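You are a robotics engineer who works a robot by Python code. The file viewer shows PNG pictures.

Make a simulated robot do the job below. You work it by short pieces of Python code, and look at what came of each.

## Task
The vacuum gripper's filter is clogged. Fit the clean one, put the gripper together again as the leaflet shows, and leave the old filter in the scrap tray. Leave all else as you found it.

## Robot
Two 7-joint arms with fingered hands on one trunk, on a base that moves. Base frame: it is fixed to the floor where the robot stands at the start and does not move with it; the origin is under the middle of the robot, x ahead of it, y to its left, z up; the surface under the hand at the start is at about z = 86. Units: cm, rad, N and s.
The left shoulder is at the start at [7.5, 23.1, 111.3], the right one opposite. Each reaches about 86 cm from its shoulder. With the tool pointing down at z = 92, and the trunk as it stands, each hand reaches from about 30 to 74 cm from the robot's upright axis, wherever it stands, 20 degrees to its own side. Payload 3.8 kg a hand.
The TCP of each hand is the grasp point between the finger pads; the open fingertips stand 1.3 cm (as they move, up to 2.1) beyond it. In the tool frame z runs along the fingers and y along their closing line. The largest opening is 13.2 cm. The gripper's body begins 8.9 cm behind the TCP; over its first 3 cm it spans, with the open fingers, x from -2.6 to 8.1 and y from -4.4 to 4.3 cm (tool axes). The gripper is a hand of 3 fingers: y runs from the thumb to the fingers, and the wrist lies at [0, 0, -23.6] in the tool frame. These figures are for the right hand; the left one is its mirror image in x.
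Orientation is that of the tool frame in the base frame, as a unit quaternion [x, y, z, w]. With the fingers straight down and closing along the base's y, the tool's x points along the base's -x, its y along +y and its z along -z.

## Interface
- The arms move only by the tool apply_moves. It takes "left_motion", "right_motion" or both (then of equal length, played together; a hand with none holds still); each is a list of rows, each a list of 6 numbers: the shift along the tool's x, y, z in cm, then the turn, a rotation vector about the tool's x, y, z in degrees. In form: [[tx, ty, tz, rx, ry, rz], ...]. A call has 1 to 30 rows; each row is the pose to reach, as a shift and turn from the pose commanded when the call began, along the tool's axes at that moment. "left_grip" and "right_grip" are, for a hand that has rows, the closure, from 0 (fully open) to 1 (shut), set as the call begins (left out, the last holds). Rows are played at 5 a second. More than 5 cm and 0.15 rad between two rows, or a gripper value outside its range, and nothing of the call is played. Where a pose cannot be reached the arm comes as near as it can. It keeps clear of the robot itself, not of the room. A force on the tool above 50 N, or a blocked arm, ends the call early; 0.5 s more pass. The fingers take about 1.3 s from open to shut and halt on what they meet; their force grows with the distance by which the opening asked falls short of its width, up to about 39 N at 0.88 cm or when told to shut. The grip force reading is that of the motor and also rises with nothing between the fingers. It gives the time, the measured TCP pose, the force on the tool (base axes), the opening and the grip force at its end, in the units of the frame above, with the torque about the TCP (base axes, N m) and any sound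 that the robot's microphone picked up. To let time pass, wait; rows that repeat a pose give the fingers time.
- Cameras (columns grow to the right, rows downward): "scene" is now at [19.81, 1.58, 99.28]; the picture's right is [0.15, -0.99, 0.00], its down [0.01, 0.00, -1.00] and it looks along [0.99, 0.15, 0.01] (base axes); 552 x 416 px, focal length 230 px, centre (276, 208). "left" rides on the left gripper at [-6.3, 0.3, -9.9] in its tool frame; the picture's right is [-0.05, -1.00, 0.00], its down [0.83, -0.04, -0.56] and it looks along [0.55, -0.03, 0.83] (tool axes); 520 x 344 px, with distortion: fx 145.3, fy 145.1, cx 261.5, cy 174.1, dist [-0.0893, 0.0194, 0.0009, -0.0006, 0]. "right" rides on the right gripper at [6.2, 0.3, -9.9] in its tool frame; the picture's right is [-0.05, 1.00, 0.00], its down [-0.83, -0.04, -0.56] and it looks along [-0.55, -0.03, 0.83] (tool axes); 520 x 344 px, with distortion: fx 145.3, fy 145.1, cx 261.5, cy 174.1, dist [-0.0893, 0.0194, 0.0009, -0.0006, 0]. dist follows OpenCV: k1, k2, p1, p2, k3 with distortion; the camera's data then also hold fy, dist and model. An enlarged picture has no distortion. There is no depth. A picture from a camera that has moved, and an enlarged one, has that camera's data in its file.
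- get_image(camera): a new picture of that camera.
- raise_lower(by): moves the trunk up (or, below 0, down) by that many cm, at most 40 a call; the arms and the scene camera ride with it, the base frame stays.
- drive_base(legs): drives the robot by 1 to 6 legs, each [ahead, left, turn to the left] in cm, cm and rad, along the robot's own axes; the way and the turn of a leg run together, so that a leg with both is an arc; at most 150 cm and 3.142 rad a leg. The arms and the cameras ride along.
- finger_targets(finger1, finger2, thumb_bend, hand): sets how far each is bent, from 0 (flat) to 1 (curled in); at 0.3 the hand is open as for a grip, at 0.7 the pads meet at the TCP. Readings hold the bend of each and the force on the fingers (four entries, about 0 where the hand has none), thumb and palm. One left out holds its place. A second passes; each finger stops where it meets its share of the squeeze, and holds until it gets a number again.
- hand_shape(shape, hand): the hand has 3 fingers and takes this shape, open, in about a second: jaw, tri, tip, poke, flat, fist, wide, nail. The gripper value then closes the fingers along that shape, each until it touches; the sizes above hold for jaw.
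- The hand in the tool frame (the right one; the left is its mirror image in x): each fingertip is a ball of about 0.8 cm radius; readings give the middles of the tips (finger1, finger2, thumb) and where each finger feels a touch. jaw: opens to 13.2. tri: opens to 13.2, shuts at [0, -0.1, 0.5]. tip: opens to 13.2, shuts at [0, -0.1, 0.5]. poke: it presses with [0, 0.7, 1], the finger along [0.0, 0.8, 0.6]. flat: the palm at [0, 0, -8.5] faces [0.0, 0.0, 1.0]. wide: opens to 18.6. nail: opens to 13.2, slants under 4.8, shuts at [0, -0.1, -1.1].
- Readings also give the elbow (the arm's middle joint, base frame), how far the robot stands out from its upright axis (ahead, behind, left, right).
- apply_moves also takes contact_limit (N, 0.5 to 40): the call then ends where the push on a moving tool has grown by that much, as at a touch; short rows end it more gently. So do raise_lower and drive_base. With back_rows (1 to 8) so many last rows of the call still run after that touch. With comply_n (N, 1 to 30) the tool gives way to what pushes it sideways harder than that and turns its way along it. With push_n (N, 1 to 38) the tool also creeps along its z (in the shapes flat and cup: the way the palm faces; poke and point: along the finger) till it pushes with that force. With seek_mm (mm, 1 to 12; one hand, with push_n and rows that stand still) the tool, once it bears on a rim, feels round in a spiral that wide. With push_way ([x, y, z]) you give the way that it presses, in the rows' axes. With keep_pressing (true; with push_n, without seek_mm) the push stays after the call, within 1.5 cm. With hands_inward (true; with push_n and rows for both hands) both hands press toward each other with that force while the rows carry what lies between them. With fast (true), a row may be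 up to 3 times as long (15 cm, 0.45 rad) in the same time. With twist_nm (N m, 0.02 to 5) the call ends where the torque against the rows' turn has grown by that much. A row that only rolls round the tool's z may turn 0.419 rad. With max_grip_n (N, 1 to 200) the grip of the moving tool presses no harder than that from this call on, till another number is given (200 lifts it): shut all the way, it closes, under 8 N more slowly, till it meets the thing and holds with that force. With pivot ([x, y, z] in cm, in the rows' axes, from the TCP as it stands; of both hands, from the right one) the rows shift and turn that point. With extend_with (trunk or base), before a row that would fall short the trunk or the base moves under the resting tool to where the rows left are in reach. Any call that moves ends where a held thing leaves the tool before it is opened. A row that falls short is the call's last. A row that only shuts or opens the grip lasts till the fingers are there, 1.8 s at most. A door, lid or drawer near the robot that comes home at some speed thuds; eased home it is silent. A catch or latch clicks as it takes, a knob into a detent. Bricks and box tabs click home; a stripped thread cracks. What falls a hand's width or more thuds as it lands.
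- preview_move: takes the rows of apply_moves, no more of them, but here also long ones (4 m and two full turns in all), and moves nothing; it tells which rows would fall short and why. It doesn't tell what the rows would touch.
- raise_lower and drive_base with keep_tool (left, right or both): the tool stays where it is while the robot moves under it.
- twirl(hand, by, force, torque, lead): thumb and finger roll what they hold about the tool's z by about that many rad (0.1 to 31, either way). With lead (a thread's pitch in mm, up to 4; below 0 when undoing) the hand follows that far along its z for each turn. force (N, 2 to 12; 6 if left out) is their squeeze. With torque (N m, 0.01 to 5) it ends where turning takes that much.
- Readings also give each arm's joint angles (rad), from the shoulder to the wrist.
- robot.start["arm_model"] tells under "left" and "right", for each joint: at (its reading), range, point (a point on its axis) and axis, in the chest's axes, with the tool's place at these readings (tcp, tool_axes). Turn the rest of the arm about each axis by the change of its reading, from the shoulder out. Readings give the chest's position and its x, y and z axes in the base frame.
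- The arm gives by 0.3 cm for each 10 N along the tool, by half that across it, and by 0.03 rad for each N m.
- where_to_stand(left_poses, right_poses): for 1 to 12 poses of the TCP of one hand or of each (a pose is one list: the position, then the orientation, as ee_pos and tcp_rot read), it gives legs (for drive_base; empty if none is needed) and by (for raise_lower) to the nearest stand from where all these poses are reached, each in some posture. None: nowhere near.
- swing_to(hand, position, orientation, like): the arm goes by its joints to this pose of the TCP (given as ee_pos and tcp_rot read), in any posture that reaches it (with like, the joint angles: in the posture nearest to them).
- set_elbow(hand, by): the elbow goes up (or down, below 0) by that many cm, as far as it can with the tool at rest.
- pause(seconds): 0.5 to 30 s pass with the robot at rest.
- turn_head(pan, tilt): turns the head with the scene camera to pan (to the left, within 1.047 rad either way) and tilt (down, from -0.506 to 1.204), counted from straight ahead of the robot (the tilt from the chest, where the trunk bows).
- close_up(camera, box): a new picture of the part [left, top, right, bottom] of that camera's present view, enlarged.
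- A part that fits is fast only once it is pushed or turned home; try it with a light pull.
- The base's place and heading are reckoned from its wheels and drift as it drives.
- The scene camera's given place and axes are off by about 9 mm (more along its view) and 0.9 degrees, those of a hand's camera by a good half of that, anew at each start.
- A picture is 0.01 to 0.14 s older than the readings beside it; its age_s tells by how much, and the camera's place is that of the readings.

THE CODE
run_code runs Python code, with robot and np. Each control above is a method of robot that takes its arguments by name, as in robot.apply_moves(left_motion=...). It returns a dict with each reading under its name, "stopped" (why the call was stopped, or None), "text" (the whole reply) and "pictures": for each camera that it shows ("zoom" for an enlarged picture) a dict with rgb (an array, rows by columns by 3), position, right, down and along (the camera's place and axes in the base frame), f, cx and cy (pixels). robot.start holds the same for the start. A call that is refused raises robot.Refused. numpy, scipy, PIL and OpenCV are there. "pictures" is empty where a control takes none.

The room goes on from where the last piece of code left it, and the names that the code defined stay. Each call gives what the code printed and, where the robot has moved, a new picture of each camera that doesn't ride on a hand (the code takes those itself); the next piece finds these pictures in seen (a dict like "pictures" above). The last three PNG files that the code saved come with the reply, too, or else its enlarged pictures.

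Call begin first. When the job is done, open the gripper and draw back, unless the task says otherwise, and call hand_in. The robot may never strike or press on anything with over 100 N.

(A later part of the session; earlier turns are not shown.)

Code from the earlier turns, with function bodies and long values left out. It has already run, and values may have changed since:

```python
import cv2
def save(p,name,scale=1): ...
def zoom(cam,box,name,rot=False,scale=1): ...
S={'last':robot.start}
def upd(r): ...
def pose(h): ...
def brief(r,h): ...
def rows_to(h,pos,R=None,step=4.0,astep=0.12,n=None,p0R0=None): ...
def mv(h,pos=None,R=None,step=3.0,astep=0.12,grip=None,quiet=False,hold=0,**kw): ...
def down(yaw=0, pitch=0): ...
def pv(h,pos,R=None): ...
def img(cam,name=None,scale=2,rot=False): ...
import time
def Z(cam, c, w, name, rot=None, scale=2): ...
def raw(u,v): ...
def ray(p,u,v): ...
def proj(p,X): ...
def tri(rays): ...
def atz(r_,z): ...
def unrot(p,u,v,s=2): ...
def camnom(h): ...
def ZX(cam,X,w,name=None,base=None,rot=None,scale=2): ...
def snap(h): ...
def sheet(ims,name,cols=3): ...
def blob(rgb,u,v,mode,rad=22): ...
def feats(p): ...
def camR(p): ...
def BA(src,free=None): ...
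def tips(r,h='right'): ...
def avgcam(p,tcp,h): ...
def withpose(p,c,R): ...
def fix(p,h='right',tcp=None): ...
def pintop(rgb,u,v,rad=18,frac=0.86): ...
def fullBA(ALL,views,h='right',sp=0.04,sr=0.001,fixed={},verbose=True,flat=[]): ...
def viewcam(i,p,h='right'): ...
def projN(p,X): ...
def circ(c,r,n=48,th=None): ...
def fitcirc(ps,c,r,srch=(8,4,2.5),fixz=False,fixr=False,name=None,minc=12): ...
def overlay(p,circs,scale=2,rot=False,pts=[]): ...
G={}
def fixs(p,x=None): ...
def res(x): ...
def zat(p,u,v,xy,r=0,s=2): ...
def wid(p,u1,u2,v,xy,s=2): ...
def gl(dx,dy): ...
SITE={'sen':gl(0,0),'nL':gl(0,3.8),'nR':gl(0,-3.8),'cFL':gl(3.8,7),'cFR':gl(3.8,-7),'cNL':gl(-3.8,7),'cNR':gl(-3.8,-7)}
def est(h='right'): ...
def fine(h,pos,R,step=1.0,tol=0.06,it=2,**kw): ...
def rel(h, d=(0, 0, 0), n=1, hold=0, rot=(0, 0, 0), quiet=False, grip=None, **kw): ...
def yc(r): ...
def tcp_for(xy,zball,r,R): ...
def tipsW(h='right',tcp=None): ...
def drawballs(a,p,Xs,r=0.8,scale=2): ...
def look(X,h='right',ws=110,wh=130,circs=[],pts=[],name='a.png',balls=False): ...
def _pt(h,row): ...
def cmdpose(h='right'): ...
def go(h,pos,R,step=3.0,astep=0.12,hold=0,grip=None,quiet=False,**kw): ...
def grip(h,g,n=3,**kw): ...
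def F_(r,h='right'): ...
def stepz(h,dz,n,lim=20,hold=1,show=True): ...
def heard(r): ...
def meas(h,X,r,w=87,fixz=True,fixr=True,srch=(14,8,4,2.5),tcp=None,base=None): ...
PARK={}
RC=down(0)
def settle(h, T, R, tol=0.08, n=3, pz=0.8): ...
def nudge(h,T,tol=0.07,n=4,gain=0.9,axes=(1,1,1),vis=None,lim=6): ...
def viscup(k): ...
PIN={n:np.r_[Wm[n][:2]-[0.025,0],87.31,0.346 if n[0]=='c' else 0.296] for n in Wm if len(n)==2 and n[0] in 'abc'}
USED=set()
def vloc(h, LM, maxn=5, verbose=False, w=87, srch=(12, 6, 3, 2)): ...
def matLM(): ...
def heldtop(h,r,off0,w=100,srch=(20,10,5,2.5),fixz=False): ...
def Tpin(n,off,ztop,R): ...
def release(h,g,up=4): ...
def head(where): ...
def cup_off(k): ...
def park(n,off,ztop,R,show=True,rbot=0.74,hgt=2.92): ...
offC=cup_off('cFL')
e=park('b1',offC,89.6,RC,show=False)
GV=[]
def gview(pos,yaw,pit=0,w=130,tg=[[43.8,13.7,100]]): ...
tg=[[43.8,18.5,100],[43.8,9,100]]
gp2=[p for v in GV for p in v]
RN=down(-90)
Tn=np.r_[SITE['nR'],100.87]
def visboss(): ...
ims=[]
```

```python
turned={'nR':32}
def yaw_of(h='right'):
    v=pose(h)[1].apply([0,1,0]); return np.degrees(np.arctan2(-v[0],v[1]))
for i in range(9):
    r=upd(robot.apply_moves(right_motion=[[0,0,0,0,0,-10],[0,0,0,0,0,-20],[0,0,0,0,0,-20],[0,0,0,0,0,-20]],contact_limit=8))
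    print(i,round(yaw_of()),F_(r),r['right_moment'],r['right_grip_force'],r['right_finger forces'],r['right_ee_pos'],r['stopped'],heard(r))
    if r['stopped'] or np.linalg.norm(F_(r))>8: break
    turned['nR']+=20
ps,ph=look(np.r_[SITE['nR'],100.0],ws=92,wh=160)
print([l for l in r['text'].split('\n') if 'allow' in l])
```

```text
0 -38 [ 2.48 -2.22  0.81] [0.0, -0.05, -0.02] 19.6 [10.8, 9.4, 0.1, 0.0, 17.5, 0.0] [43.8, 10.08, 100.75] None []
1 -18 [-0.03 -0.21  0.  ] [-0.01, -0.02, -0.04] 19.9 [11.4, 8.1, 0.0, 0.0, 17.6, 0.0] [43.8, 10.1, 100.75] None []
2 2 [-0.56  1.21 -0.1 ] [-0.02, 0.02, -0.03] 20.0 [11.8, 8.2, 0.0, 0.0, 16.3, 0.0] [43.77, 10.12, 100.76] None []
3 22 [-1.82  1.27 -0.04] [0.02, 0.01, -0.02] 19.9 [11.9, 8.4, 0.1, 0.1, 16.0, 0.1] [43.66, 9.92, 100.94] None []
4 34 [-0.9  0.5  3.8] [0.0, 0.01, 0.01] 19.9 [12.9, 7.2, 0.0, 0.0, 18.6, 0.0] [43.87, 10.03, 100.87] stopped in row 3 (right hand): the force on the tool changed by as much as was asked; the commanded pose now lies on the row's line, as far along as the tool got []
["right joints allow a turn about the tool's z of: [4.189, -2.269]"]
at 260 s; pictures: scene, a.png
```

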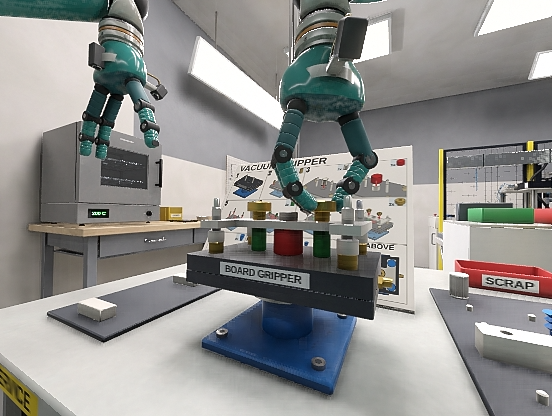

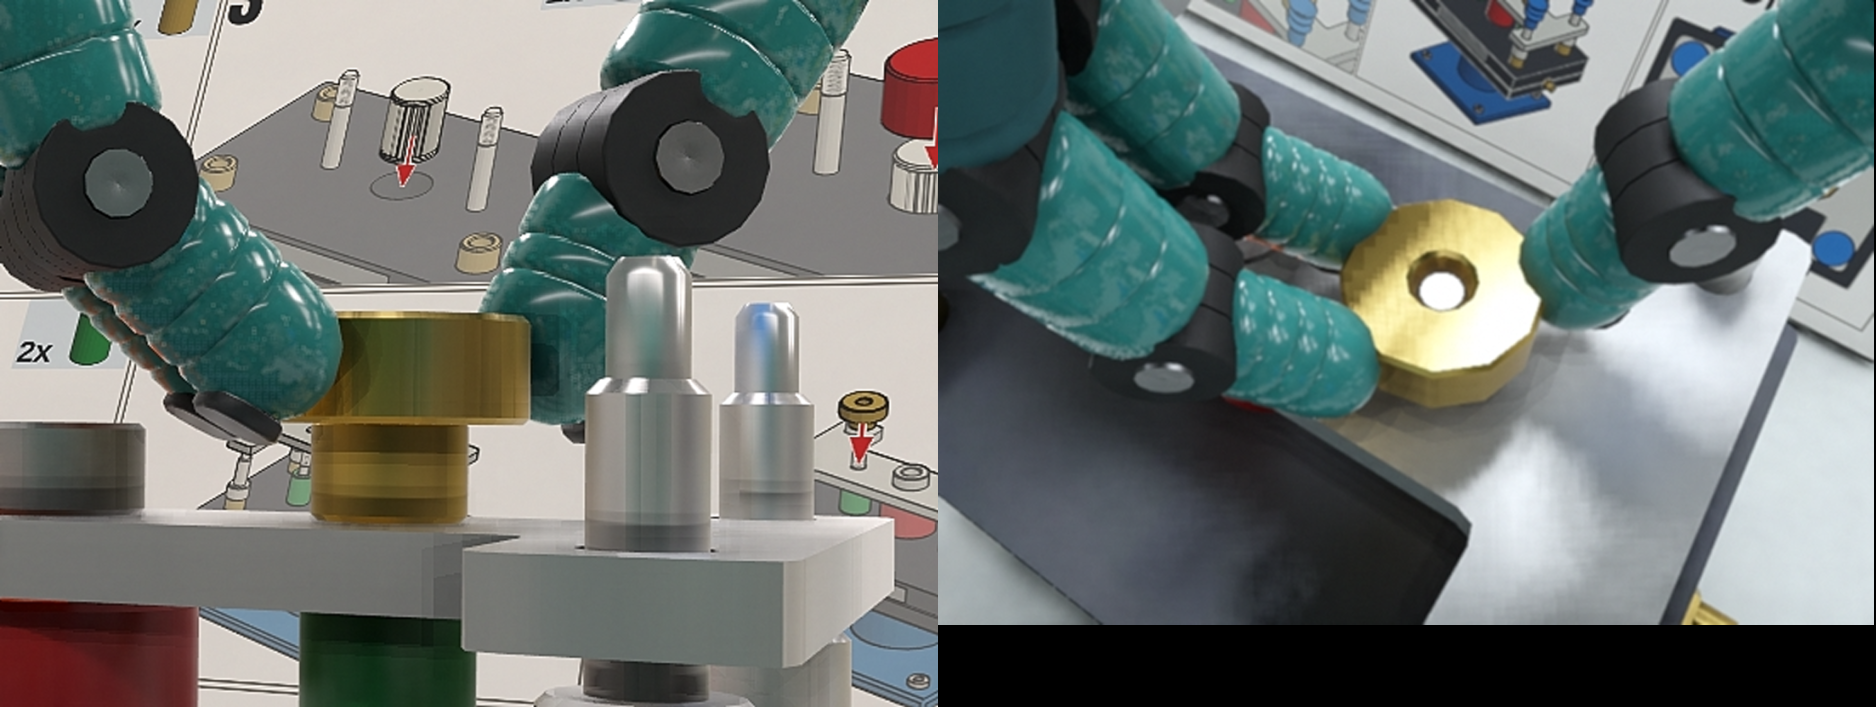

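```python
turned['nR']=124
r=grip('right',0.72)
rel('right',(0,0,0.6),n=2,quiet=True)
Tn=np.r_[SITE['nR'],101.0]
go('right',Tn+[0,0,0.6],down(-20),quiet=True,contact_limit=5)
rel('right',(0,0,Tn[2]-est()[0][2]),n=2,hold=1,contact_limit=4,quiet=True)
nudge('right',Tn,tol=0.07)
A=ZX('scene',np.r_[SITE['nR'],99.8],92)
r=upd(robot.twirl(hand='right',by=-6.28,force=8,lead=-1.25)); print(r['text'])
B=ZX('scene',np.r_[SITE['nR'],99.8],92)
sheet([cv2.resize(np.asarray(x['rgb']),None,fx=1.7,fy=1.7,interpolation=cv2.INTER_CUBIC) for x in (A,B)],'a.png',2)
```

```text
right t 261.6 stop: None | ee_pos=[43.68, 10.1, 101.0] tcp_rot=[-0.294, 0.956, 0.004, -0.002] ft_force=[-0.8, 0.7, 7.4] moment=[0.27, 0.11, 0.09] opening=3.81 grip_force=0.0
   > right joints allow a turn about the tool's z of: [4.189, -2.269]
   tips [[1.21, 2.74, 0.58], [-1.22, 2.71, 0.5], [0.04, -2.78, 0.38]] ff [0.0, 0.0, 0.0, 0.0, 0.1, 0.1]
  nudged 4 err [-0.091 -0.006 -0.005] tilt deg [0.039 0.111]
time: 303.6
left_ee_pos: [41.88, 41.71, 109.61]
left_tcp_rot: [-0.001, 1.0, 0.001, 0.001]
left_ft_force: [0.5, -0.1, -0.3]
left_mean force: [0.0, -0.24, 0.22]
left_moment: [-0.01, 0.02, -0.02]
left_opening: 13.19
left_grip_force: 0.1
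left_shape: jaw
left_bend: [0.3, 0.3, 0.3]
left_finger forces: [0.1, 0.0, 0.0, 0.0, 0.1, 0.0]
left_fingertips: [[-1.21, 7.45, 0.57], [1.27, 7.31, 0.51], [0.01, -7.57, 0.31]]
left_joint angles: [2.283, 1.801, -1.377, 1.745, -1.183, 1.934, -1.061]
left_elbow: [16.26, 52.66, 121.67]
right_ee_pos: [43.7, 9.86, 101.01]
right_tcp_rot: [0.175, 0.985, -0.002, 0.004]
right_ft_force: [-0.1, -0.3, 0.6]
right_mean force: [0.19, -0.27, 0.55]
right_moment: [-0.02, 0.01, -0.03]
right_opening: 2.81
right_grip_force: 0.0
right_shape: tip
right_bend: [0.61, 0.61, 0.61]
right_finger forces: [0.0, 0.1, 0.0, 0.0, 0.0, 0.0]
right_fingertips: [[1.2, 2.28, 0.67], [-1.25, 2.34, 0.46], [0.04, -2.37, 0.45]]
right_joint angles: [2.14, 0.398, -1.056, 1.436, 1.682, -1.843, 0.318]
right_elbow: [39.82, -18.28, 116.65]
trunk travel left (down, up): [-39.7, 8.5]
robot x, y, heading: [0.06, 0.01, -0.003]
stands out: [50.6, 28.0, 59.7, 30.3]
chest position: [3.53, -0.06, 109.69]
chest axes: [[0.9116, 0.0, -0.4111], [0.0, 1.0, 0.0], [0.4111, 0.0, 0.9116]]
head pan, tilt: [0.449, 0.002]
fingers rolled: -6.283
strokes: 4
at 304 s; pictures: scene, a.png
```

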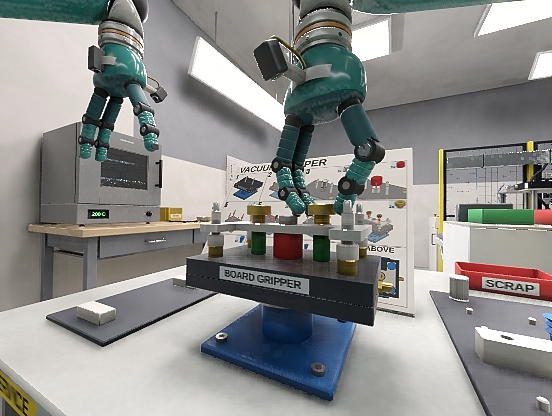

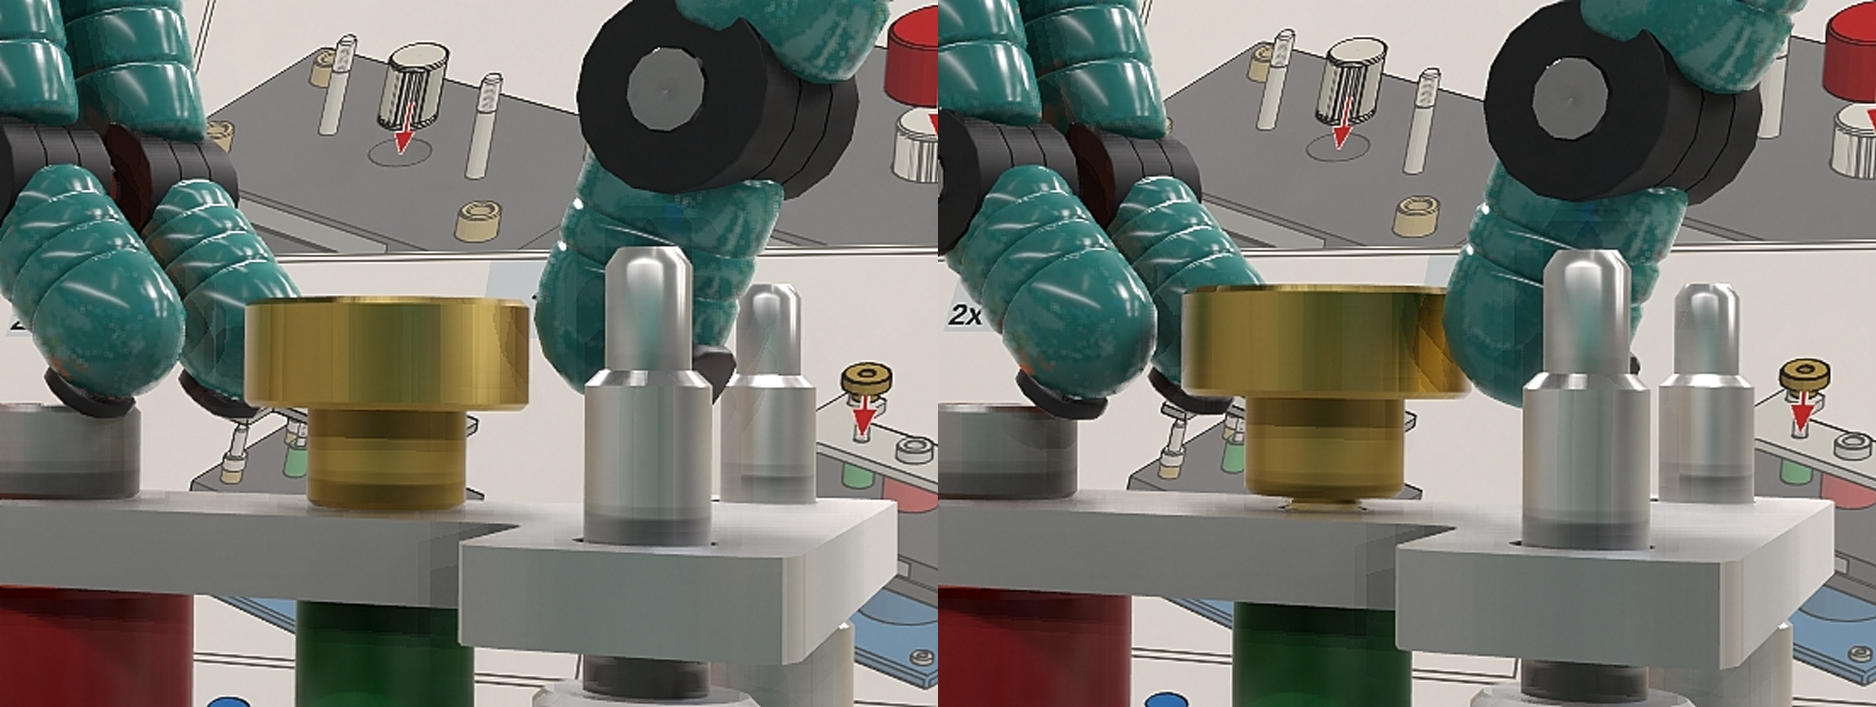

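```python
turned['nR']+=360
def tw(h,by,**kw):
    r=upd(robot.twirl(hand=h,by=by,**kw)); brief(r,h); return r
def side(X,w=92): return cv2.resize(np.asarray(ZX('scene',X,w)['rgb']),None,fx=1.7,fy=1.7,interpolation=cv2.INTER_CUBIC)
nudge('right',np.r_[SITE['nR'],101.2],tol=0.08)
r=tw('right',-12.56,force=8,lead=-1.25)
A=side(np.r_[SITE['nR'],100])
sheet([A],'a.png',1)
```

```text
nudged 2 err [0.069 0.047 0.039] tilt deg [ 0.316 -0.32 ]
right t 340.2 stop: the grip shut on nothing | ee_pos=[43.3, 9.89, 102.33] tcp_rot=[0.966, -0.258, 0.003, -0.005] ft_force=[-0.3, -0.9, -0.5] moment=[0.02, 0.0, 0.02] opening=0.54 grip_force=8.0
   > fingers rolled: -9.25 / strokes: 4 / stopped: the grip shut on nothing
at 340 s; pictures: scene, a.png
```

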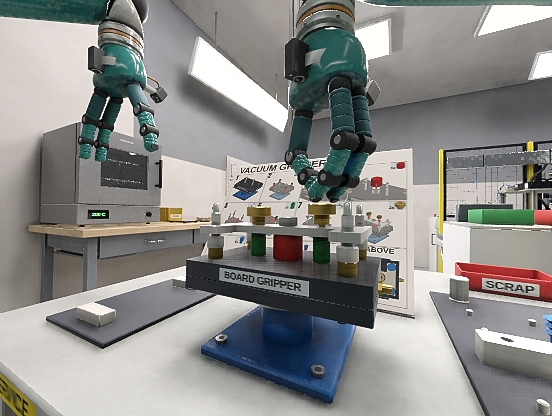

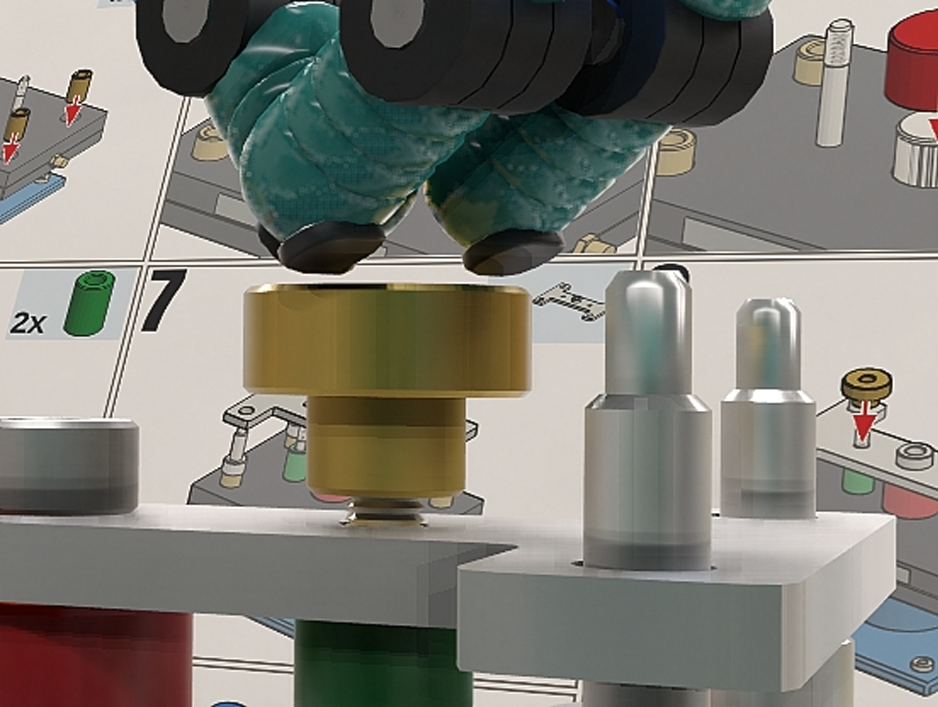

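```python
turned['nR']=950
def turn_rows(deg,dz=0,step=20):
    n=int(np.ceil(abs(deg)/step)); return [[0,0,-dz*i/n,0,0,-deg*i/n] for i in range(1,n+1)]
def to_yaw(h,yaw,dz=0,**kw):
    cur=YAW[h]; r=upd(robot.apply_moves(**{h+'_motion':turn_rows(yaw-cur,dz,step=22)},**kw))
    y=yaw_of(h); YAW[h]=yaw if not r['stopped'] else y+360*round((cur+yaw)/2/360-y/360); return r
YAW={'right':yaw_of()}
def zgrip(k): return 100.25+0.47+0.05+turned[k]/360*0.125
def undo_stroke(k,y0=-140,y1=140,gn=14):
    h='right'; Tn=np.r_[SITE[k],max(zgrip(k),101.05)]
    r=upd(robot.apply_moves(right_motion=[[0]*6]*2,right_grip=0.71))
    dz=Tn[2]+0.7-est()[0][2]
    if dz>0.05: rel(h,(0,0,dz),n=2,quiet=True)
    r=to_yaw(h,y0,contact_limit=6); assert not r['stopped'],r['stopped']
    r=go(h,Tn+[0,0,0.1],down(y0),step=0.3,hold=1,quiet=True,contact_limit=5); assert not r['stopped'],r['stopped']
    nudge(h,Tn,tol=0.09,n=3)
    r=upd(robot.apply_moves(right_motion=[[0]*6]*3,right_grip=1.0,max_grip_n=gn))
    assert r['right_opening']>1.8,r['right_opening']
    nseg=3; 
    for j in range(nseg):
        ya=YAW[h]; yt=y0+(y1-y0)*(j+1)/nseg
        r=to_yaw(h,yt,dz=(yt-ya)/360*0.125,contact_limit=9); turned[k]+=YAW[h]-ya
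        print('  yaw',round(YAW[h]),'F',r['right_ft_force'],'M',r['right_moment'],'op',r['right_opening'],'z',r['right_ee_pos'][2],r['stopped'],heard(r))
        if r['stopped']: break
    z0=est()[0][2]
    r=rel(h,(0,0,0.45),n=5,hold=1,contact_limit=3,quiet=True)
    print('  turned',round(turned[k]),'pull:',r['stopped'] is not None,F_(r),'rose',round(est()[0][2]-z0,2),'op',r['right_opening'],heard(r))
    return r['stopped'] is None and F_(r)[2]>-1.5
free=undo_stroke('nR'); print(free)
sheet([side(np.r_[SITE['nR'],100.2])],'a.png',1)
```

```text
nudged 1 err [-0.005  0.009  0.07 ] tilt deg [0.179 0.295]
  yaw -47 F [0.2, 0.7, -0.6] M [0.0, -0.01, -0.03] op 2.12 z 101.22 None []
  yaw 44 F [-1.1, 0.0, 1.2] M [0.0, -0.04, 0.08] op 2.18 z 101.22 stopped in row 5 (right hand): the force on the tool changed by as much as was asked; the commanded pose now lies on the row's line, as far along as the tool got []
  turned 1134 pull: True [-0.6  1.7 -0.4] rose 0.04 op 2.02 []
False
at 353 s; pictures: scene, a.png
```

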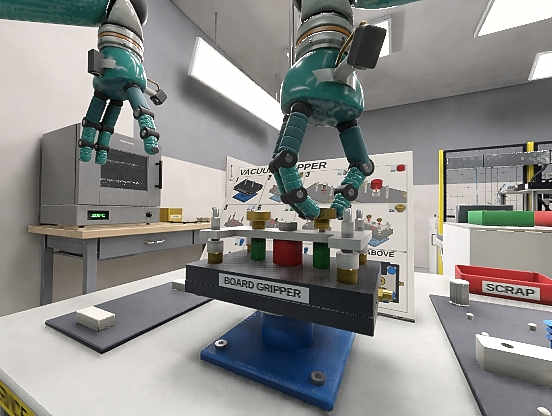

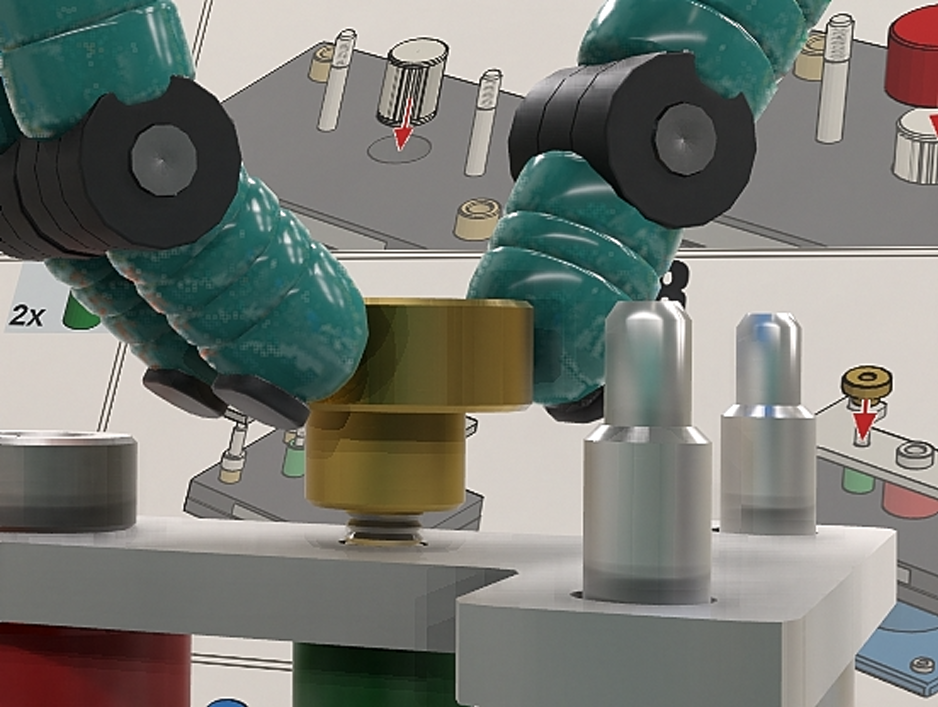

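```python
t0=time.time()
for s_ in range(4):
    free=undo_stroke('nR',y0=-150,y1=20); print(s_,free,round(time.time()-t0))
    if free: break
sheet([side(np.r_[SITE['nR'],100.2])],'a.png',1)
```

```text
nudged 0 err [0.079 0.037 0.006] tilt deg [-0.047  0.068]
  yaw -93 F [-2.1, 3.1, -0.8] M [-0.02, -0.02, -0.08] op 2.0 z 101.28 None []
  yaw -37 F [0.1, 0.0, 0.3] M [0.01, -0.04, 0.02] op 2.0 z 101.29 None []
  yaw 20 F [-2.2, -2.2, -0.1] M [-0.02, 0.0, -0.06] op 2.0 z 101.26 None []
  turned 1304 pull: True [-1.  -0.4  0.7] rose 0.01 op 2.0 []
0 False 15
  nudged 3 err [ 0.07  -0.047 -0.014] tilt deg [-0.112 -0.125]
  yaw -94 F [-0.1, 0.1, 2.7] M [0.0, -0.07, 0.06] op 2.05 z 101.05 stopped in row 3 (right hand): the force on the tool changed by as much as was asked; the commanded pose now lies on the row's line, as far along as the tool got []
  turned 1360 pull: True [0.7 0.2 0.4] rose -0.02 op 1.96 []
1 False 33
  nudged 0 err [ 0.056  0.027 -0.059] tilt deg [-0.259  0.013]
  yaw -93 F [-3.4, -0.5, 2.1] M [-0.02, 0.02, 0.02] op 2.09 z 101.24 stopped in row 3 (right hand): the force on the tool changed by as much as was asked; the commanded pose now lies on the row's line, as far along as the tool got []
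  turned 1417 pull: True [-1.1 -0.2  0.1] rose 0.09 op 2.12 []
2 False 47
  nudged 3 err [ 0.076 -0.005 -0.045] tilt deg [-0.285  0.228]
  yaw -137 F [0.0, -1.3, 0.8] M [0.0, -0.08, 0.03] op 2.07 z 101.36 stopped in row 3 (right hand): the force on the tool changed by as much as was asked; the commanded pose now lies on the row's line, as far along as the tool got []
  turned 1430 pull: True [ 0.1 -0.7 -1. ] rose 0.01 op 2.05 []
3 False 64
at 396 s; pictures: scene, a.png
```

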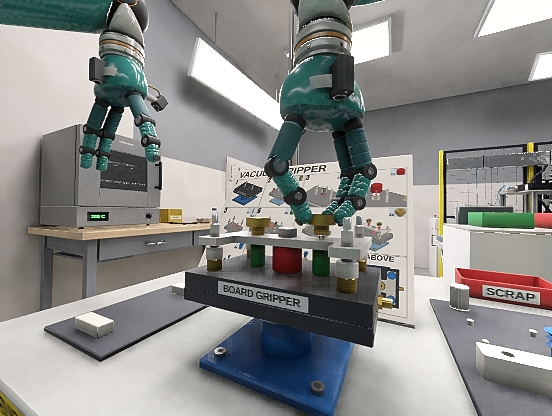

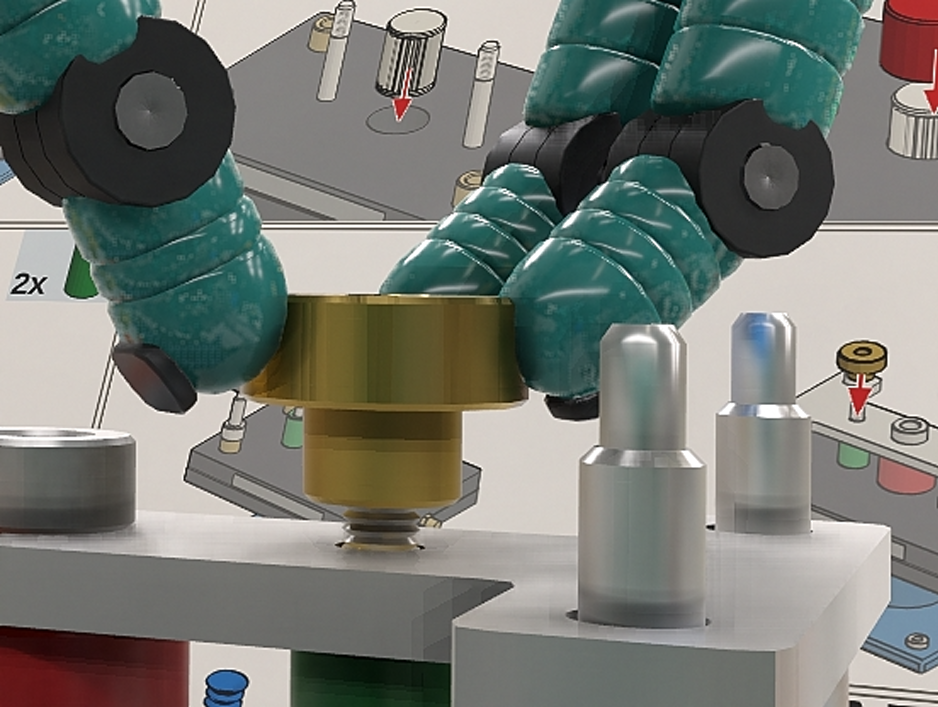

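```python
turned['nR']=1250
def to_yaw(h,yaw,dz=0,step=22,**kw):
    cur=YAW[h]; rows=turn_rows(yaw-cur,dz,step=step)
    r=upd(robot.apply_moves(**{h+'_motion':rows},**kw))
    y=yaw_of(h); YAW[h]=yaw if not r['stopped'] else y+360*round((cur+yaw)/2/360-y/360); return r
def undo_stroke(k,y0=-140,y1=130,gn=12,nseg=2):
    h='right'; Tn=np.r_[SITE[k],max(zgrip(k),101.05)]
    r=upd(robot.apply_moves(right_motion=[[0]*6]*2,right_grip=0.71))
    dz=Tn[2]+0.5-est()[0][2]
    if dz>0.05: rel(h,(0,0,dz),n=2,quiet=True)
    if abs(YAW[h]-y0)>1:
        r=to_yaw(h,y0,contact_limit=7); assert not r['stopped'],r['stopped']
    r=go(h,Tn+[0,0,0.05],down(y0),step=0.3,hold=1,quiet=True,contact_limit=5); assert not r['stopped'],r['stopped']
    nudge(h,Tn,tol=0.09,n=3)
    r=upd(robot.apply_moves(right_motion=[[0]*6]*3,right_grip=1.0,max_grip_n=gn))
    assert r['right_opening']>1.8,r['right_opening']
    for j in range(nseg):
        ya=YAW[h]; yt=y0+(y1-y0)*(j+1)/nseg
        r=to_yaw(h,yt,dz=(yt-ya)/360*0.125,step=9,contact_limit=18); turned[k]+=YAW[h]-ya
        print('  yaw',round(YAW[h]),'F',r['right_ft_force'],'M',r['right_moment'],'op',r['right_opening'],'z',r['right_ee_pos'][2],r['stopped'],heard(r))
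        if r['stopped']: break
    z0=est()[0][2]
    r=rel(h,(0,0,0.5),n=6,hold=1,contact_limit=4,quiet=True)
    print('  turned',round(turned[k]),'pull stopped:',r['stopped'] is not None,F_(r),'rose',round(est()[0][2]-z0,2),'op',r['right_opening'],heard(r))
    return r['stopped'] is None and F_(r)[2]>-1.5
t0=time.time()
for s_ in range(3):
    free=undo_stroke('nR'); print(s_,free,round(time.time()-t0))
    if free: break
sheet([side(np.r_[SITE['nR'],100.2])],'a.png',1)
```

```text
nudged 0 err [ 0.074 -0.024  0.059] tilt deg [ 0.246 -0.109]
  yaw -5 F [4.1, 0.5, -1.8] M [0.07, -0.04, -0.22] op 1.88 z 101.41 None []
  yaw 130 F [-6.2, 4.8, -0.7] M [-0.01, 0.06, -0.09] op 1.82 z 101.51 None []
  turned 1520 pull stopped: True [-2.   2.4 -0.2] rose 0.05 op 1.86 []
0 False 17
  nudged 1 err [-0.064  0.01   0.07 ] tilt deg [-0.19  -0.067]
  yaw -5 F [10.9, -4.3, -0.5] M [0.02, 0.01, -0.38] op 1.9 z 101.37 None []
  yaw 130 F [-3.0, 6.7, 0.9] M [0.02, 0.05, -0.09] op 2.0 z 101.45 None []
  turned 1790 pull stopped: True [-1.6  1.7 -1.2] rose 0.19 op 1.94 []
1 False 33
  nudged 2 err [-0.014 -0.036 -0.013] tilt deg [0.125 0.081]
  yaw -5 F [0.7, -0.6, -0.6] M [-0.01, 0.01, 0.04] op 1.91 z 101.48 None []
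  yaw 130 F [1.4, 1.5, 0.4] M [0.0, -0.02, 0.02] op 1.87 z 101.35 None []
  turned 2060 pull stopped: False [ 0.5  0.8 -0.7] rose 0.56 op 1.87 []
2 True 52
at 445 s; pictures: scene, a.png
```

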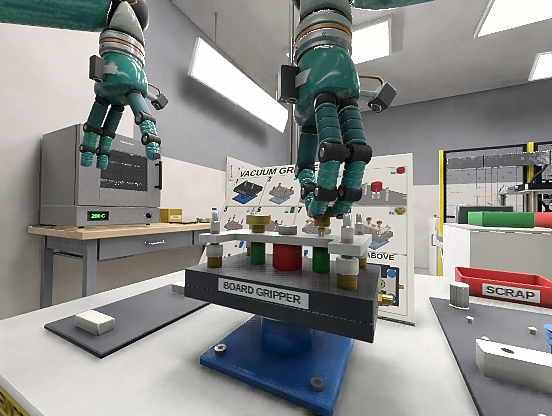

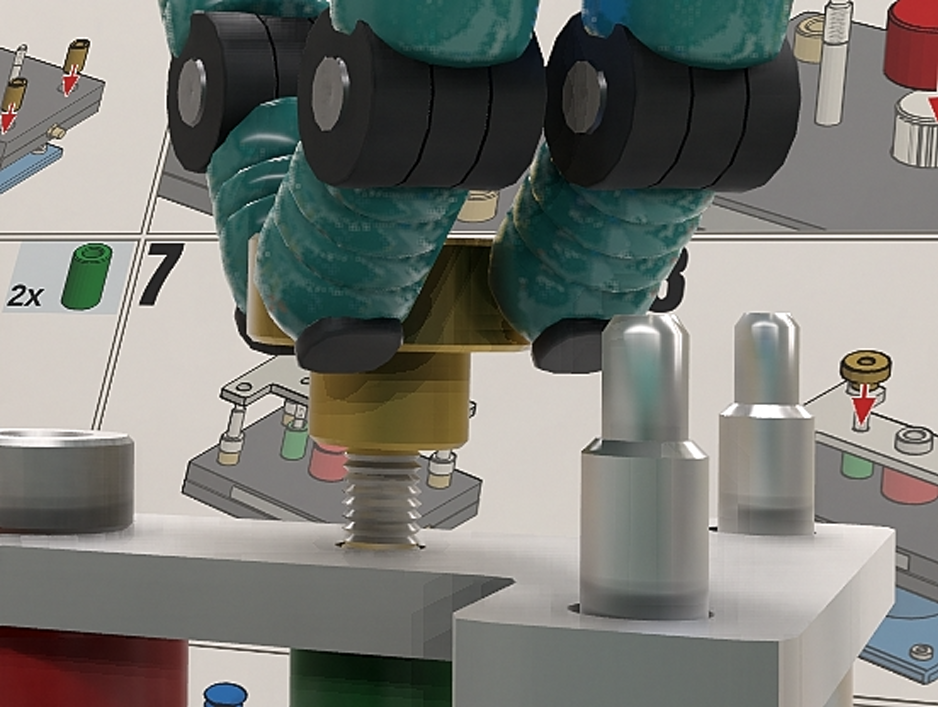

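```python
r=rel('right',(0,0,1.6),n=8,contact_limit=4)
r=rel('right',(0,0,1.5),n=3,quiet=True)
to_yaw('right',0,step=12)
offN=heldtop('right',1.36,[0,0.0,-0.15],w=110)
p,Rt,b=est(); top=p+Rt.apply(offN)
xh,m,n,ph=meas('right',top,0.48,fixz=True,srch=(6,4,2)); print(xh,top,m)
look(top-[0,0,2],ws=110,wh=130,circs=[np.r_[top,1.36],np.r_[top-[0,0,2.12],0.78],xh])
```

```text
right t 447.4 stop: None | ee_pos=[43.67, 10.12, 103.47] tcp_rot=[0.906, -0.422, 0.0, 0.0] ft_force=[-0.7, 0.0, -0.2] moment=[0.02, -0.01, -0.02] opening=1.95 grip_force=12.2
   > right joints allow a turn about the tool's z of: [5.934, -0.524]
  held top in tool [0.126 0.085 0.021] 0.56 37
[ 43.498  10.118 105.086   0.48 ] [ 43.518  10.11  105.086] 0.9214408549539506
at 451 s; pictures: scene, a.png
```

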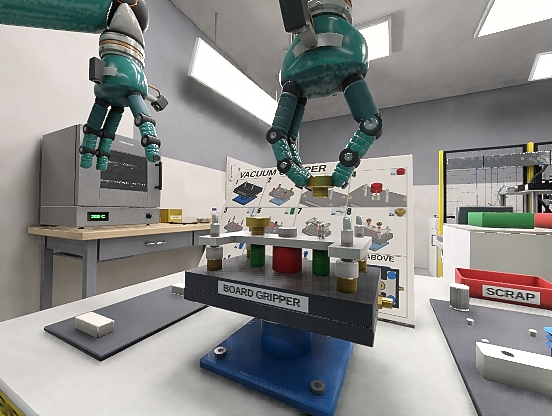

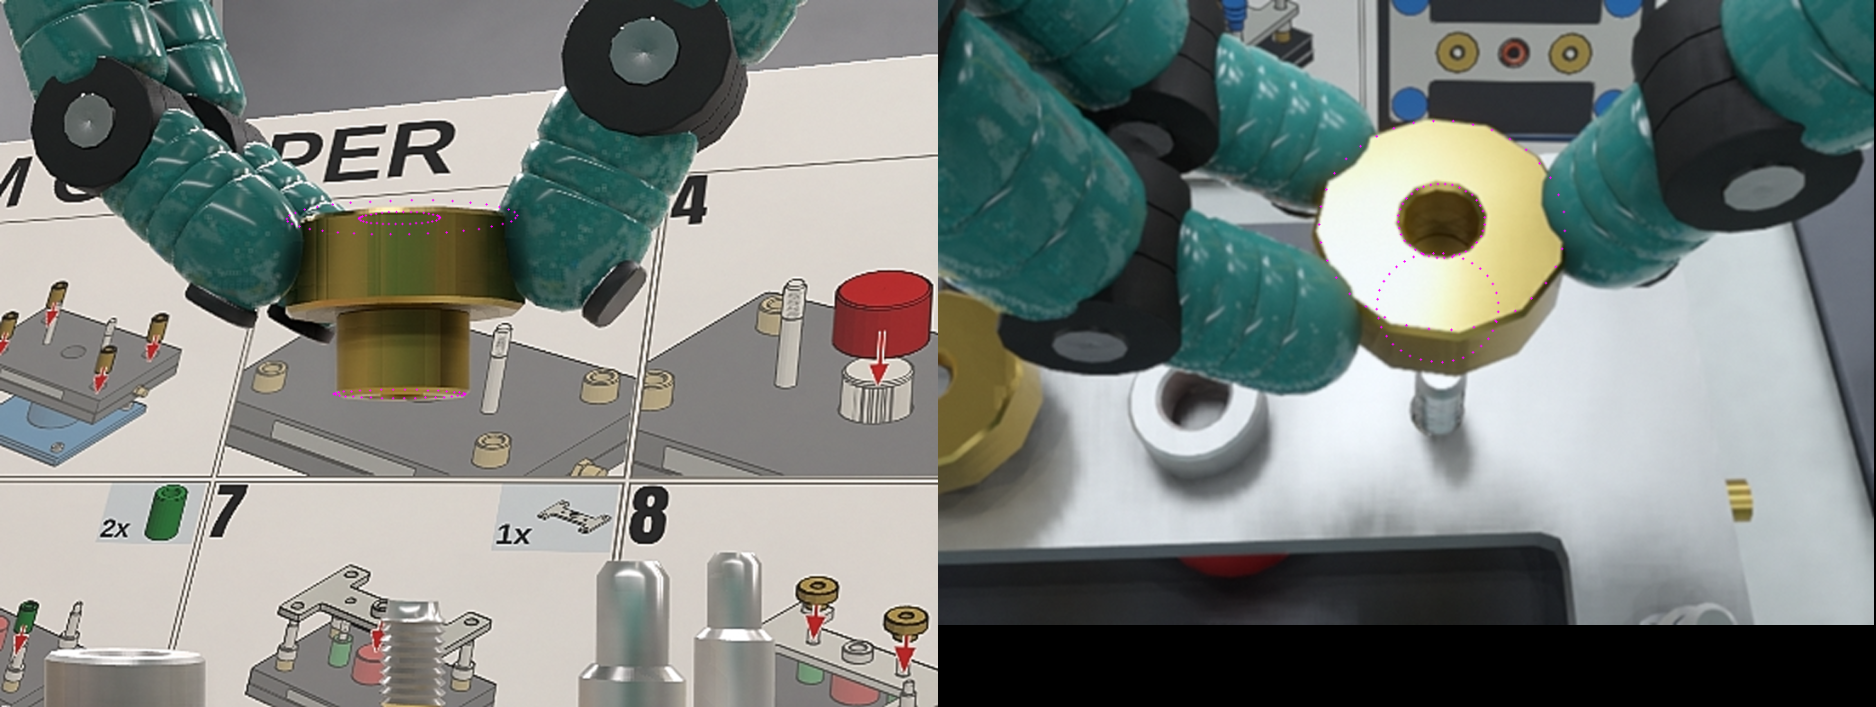

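```python
e=park('c1',offN,88.78,RC,rbot=0.78,hgt=2.12)
look(PIN['c1'][:3]+[0,0,0.7],ws=92,wh=110,name='b.png')
```

```text
nudged 2 err [-0.059  0.041 -0.011] tilt deg [ 0.043 -0.007]
  down: force [ 0.47 -0.41  0.82] err [ 0.01  -0.018  0.059]
at 464 s; pictures: scene, c.png, b.png
```

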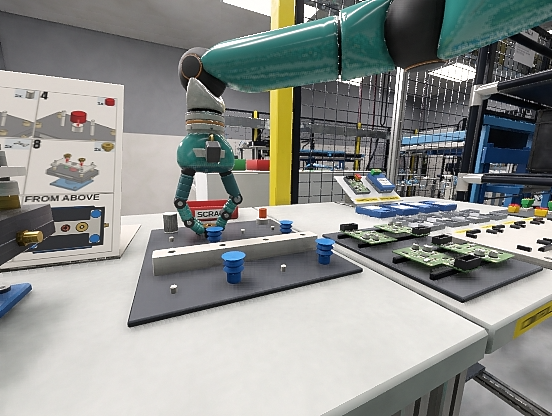

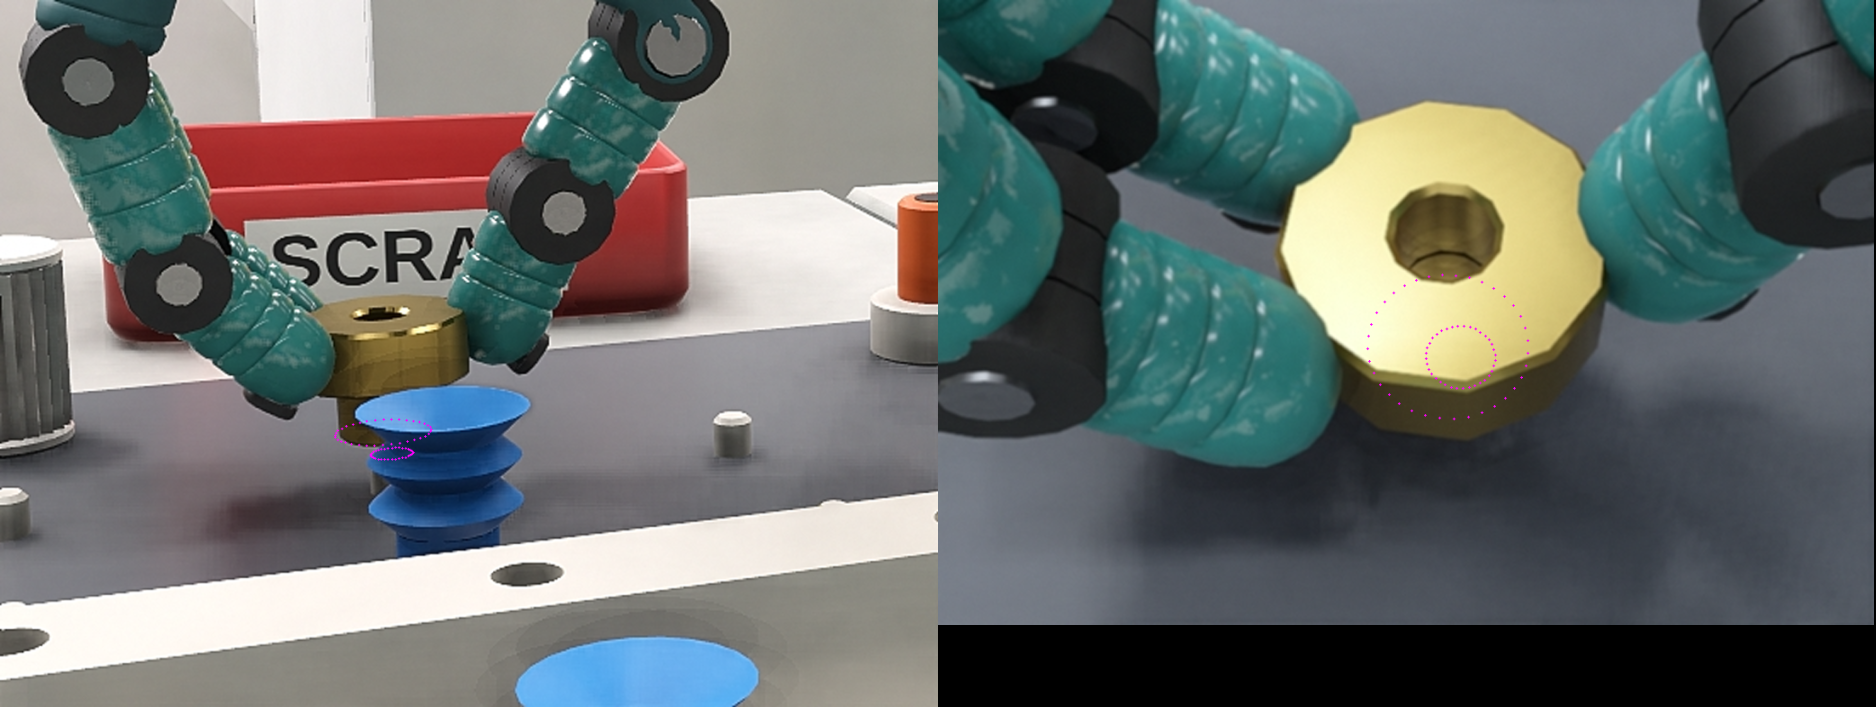

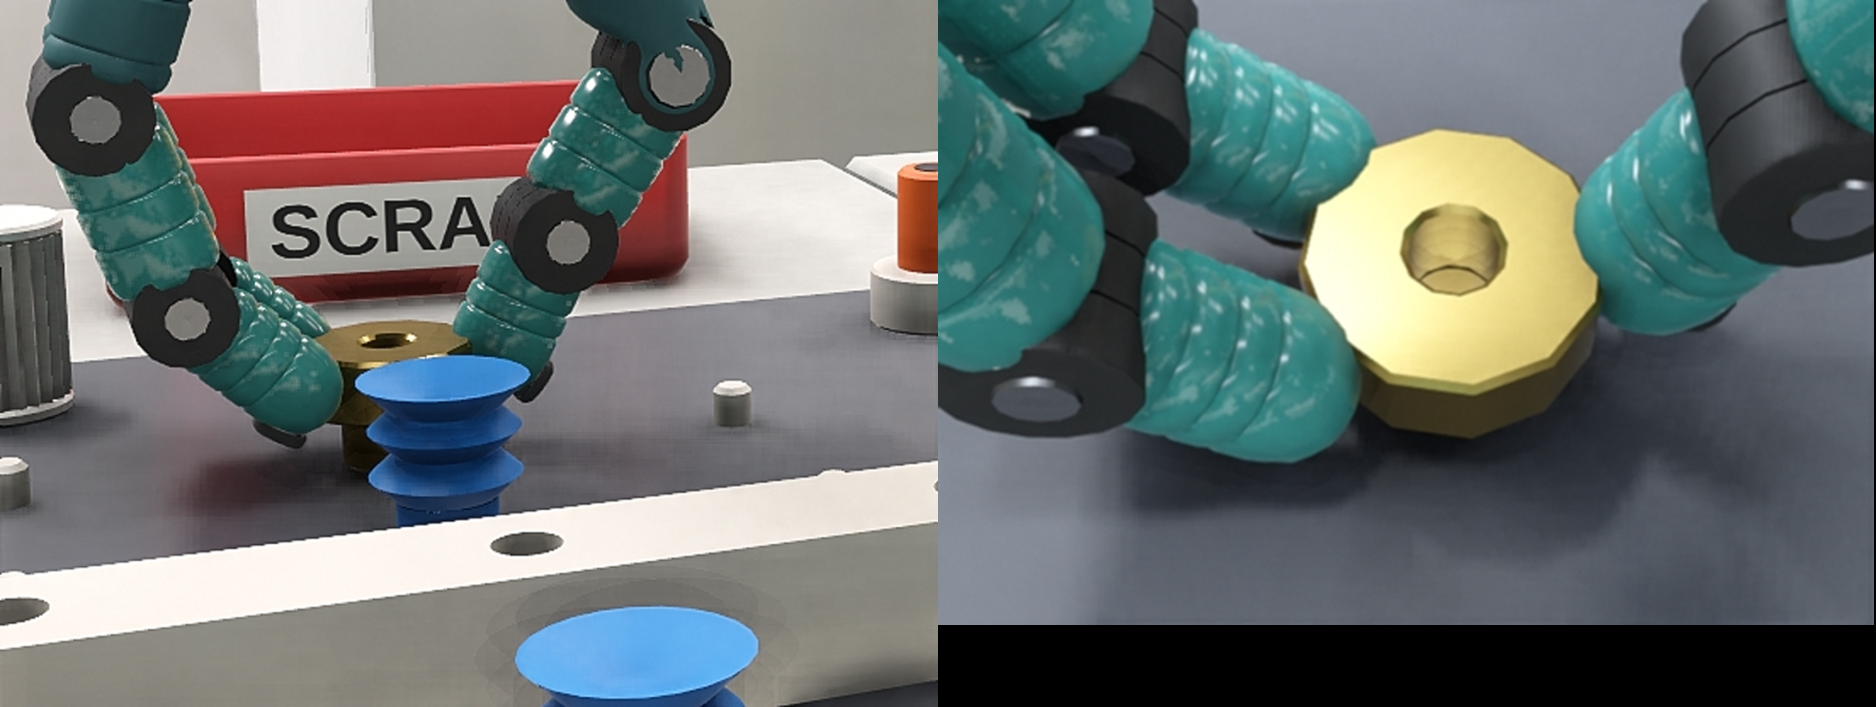

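```python
release('right',0.70); USED.add('c1'); PARK['nR']='c1'
go('right',[55,-12,107],RC,quiet=True); head('g')
go('right',np.r_[SITE['nL'],107],down(-70),quiet=True)
YAW['right']=-70; to_yaw('right',-140)
turned['nL']=0
Tn=np.r_[SITE['nL'],100.95]
go('right',Tn+[0,0,2],down(-140),step=1.5,quiet=True,hold=1)
nudge('right',Tn+[0,0,2],axes=(1,1,0),tol=0.1)
r=rel('right',(0,0,Tn[2]-est()[0][2]),n=5,hold=1,contact_limit=4,quiet=True); assert not r['stopped']
nudge('right',Tn,tol=0.06)
r=grip('right',1.0,max_grip_n=18)
def stroke_log(k,y1,seg=20,sgn=1,flim=12):
    h='right'
    while (y1-YAW[h])*sgn>1:
        d=sgn*min(seg,abs(y1-YAW[h])); rows=turn_rows(d,d/360*0.125,step=7); rows+=[rows[-1]]*2
        r=upd(robot.apply_moves(right_motion=rows,contact_limit=18))
        if r['stopped']: y=yaw_of(h); d=(y-YAW[h]+180)%360-180
        YAW[h]+=d; turned[k]+=d
        print(round(YAW[h]),F_(r),r['right_moment'],r['right_opening'],r['right_finger forces'],r['right_ee_pos'],r['stopped'],heard(r))
        if r['stopped'] or np.linalg.norm(F_(r))>flim: break
stroke_log('nL',130,seg=22.5)
sheet([side(np.r_[SITE['nL'],100.0])],'a.png',1)
```

```text
released, opening 3.84 None []
  nudged 0 err [-0.021  0.059 -0.037] tilt deg [-0.01  -0.064]
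  nudged 4 err [-0.013 -0.054  0.015] tilt deg [-0.097 -0.055]
right t 481.1 stop: None | ee_pos=[43.87, 17.51, 100.93] tcp_rot=[0.939, 0.343, -0.001, 0.0] ft_force=[-0.7, 1.3, -0.1] moment=[-0.02, 0.02, -0.05] opening=1.92 grip_force=13.4
   > right joints allow a turn about the tool's z of: [0.873, -5.236]
   tips [[1.21, 1.58, 0.47], [-1.24, 1.73, 0.48], [0.03, -2.03, 0.48]] ff [4.4, 5.6, 0.0, 0.0, 10.8, 0.1]
-118 [-0.49  0.7   0.7 ] [0.02, 0.01, -0.09] 2.03 [7.4, 9.1, 0.1, 0.0, 16.8, 0.0] [44.04, 17.57, 101.09] None []
-95 [-0.98  0.01 -0.17] [-0.01, 0.01, -0.03] 2.03 [6.8, 8.7, 0.0, 0.0, 15.6, 0.1] [43.8, 17.66, 101.0] None []
-72 [-1.28 -0.34 -0.31] [-0.01, 0.01, -0.04] 2.03 [6.6, 8.7, 0.1, 0.0, 15.8, 0.0] [43.76, 17.64, 100.99] None []
-50 [-3.17 -1.89 -0.72] [0.0, 0.02, -0.02] 2.03 [6.6, 8.1, 0.1, 0.1, 16.8, 0.0] [43.73, 17.54, 100.96] None []
-28 [-2.84 -3.72 -2.07] [-0.04, 0.01, -0.03] 2.03 [6.4, 7.9, 0.0, 0.1, 17.2, 0.0] [43.72, 17.51, 100.99] None []
-5 [-3.59 -4.89 -0.05] [-0.08, 0.05, -0.05] 2.02 [6.7, 7.5, 0.1, 0.1, 18.6, 0.1] [43.73, 17.51, 100.98] None []
18 [-4.09 -6.25 -0.4 ] [0.0, -0.03, -0.06] 2.02 [7.1, 7.4, 0.1, 0.0, 19.2, 0.1] [43.8, 17.58, 101.15] None []
40 [-2.24 -4.04 -1.33] [-0.02, 0.02, -0.03] 2.02 [6.8, 9.0, 0.0, 0.0, 16.1, 0.0] [43.83, 17.45, 101.06] None []
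62 [-2.63 -4.07  0.15] [-0.04, 0.01, -0.06] 2.03 [7.1, 9.5, 0.0, 0.0, 15.5, 0.0] [43.87, 17.41, 101.07] None []
85 [-2.2  -6.   -0.03] [-0.07, -0.02, 0.01] 2.03 [8.2, 9.6, 0.0, 0.0, 15.4, 0.0] [43.84, 17.47, 101.29] None []
108 [ 0.11 -4.25  0.1 ] [-0.04, -0.05, -0.04] 2.01 [8.1, 9.9, 0.0, 0.0, 15.9, 0.0] [43.88, 17.47, 101.28] None []
130 [ 0.06 -4.03  0.12] [0.0, 0.0, 0.0] 1.98 [7.9, 10.2, 0.1, 0.1, 14.2, 0.1] [43.92, 17.43, 101.15] None []
at 499 s; pictures: scene, a.png
```

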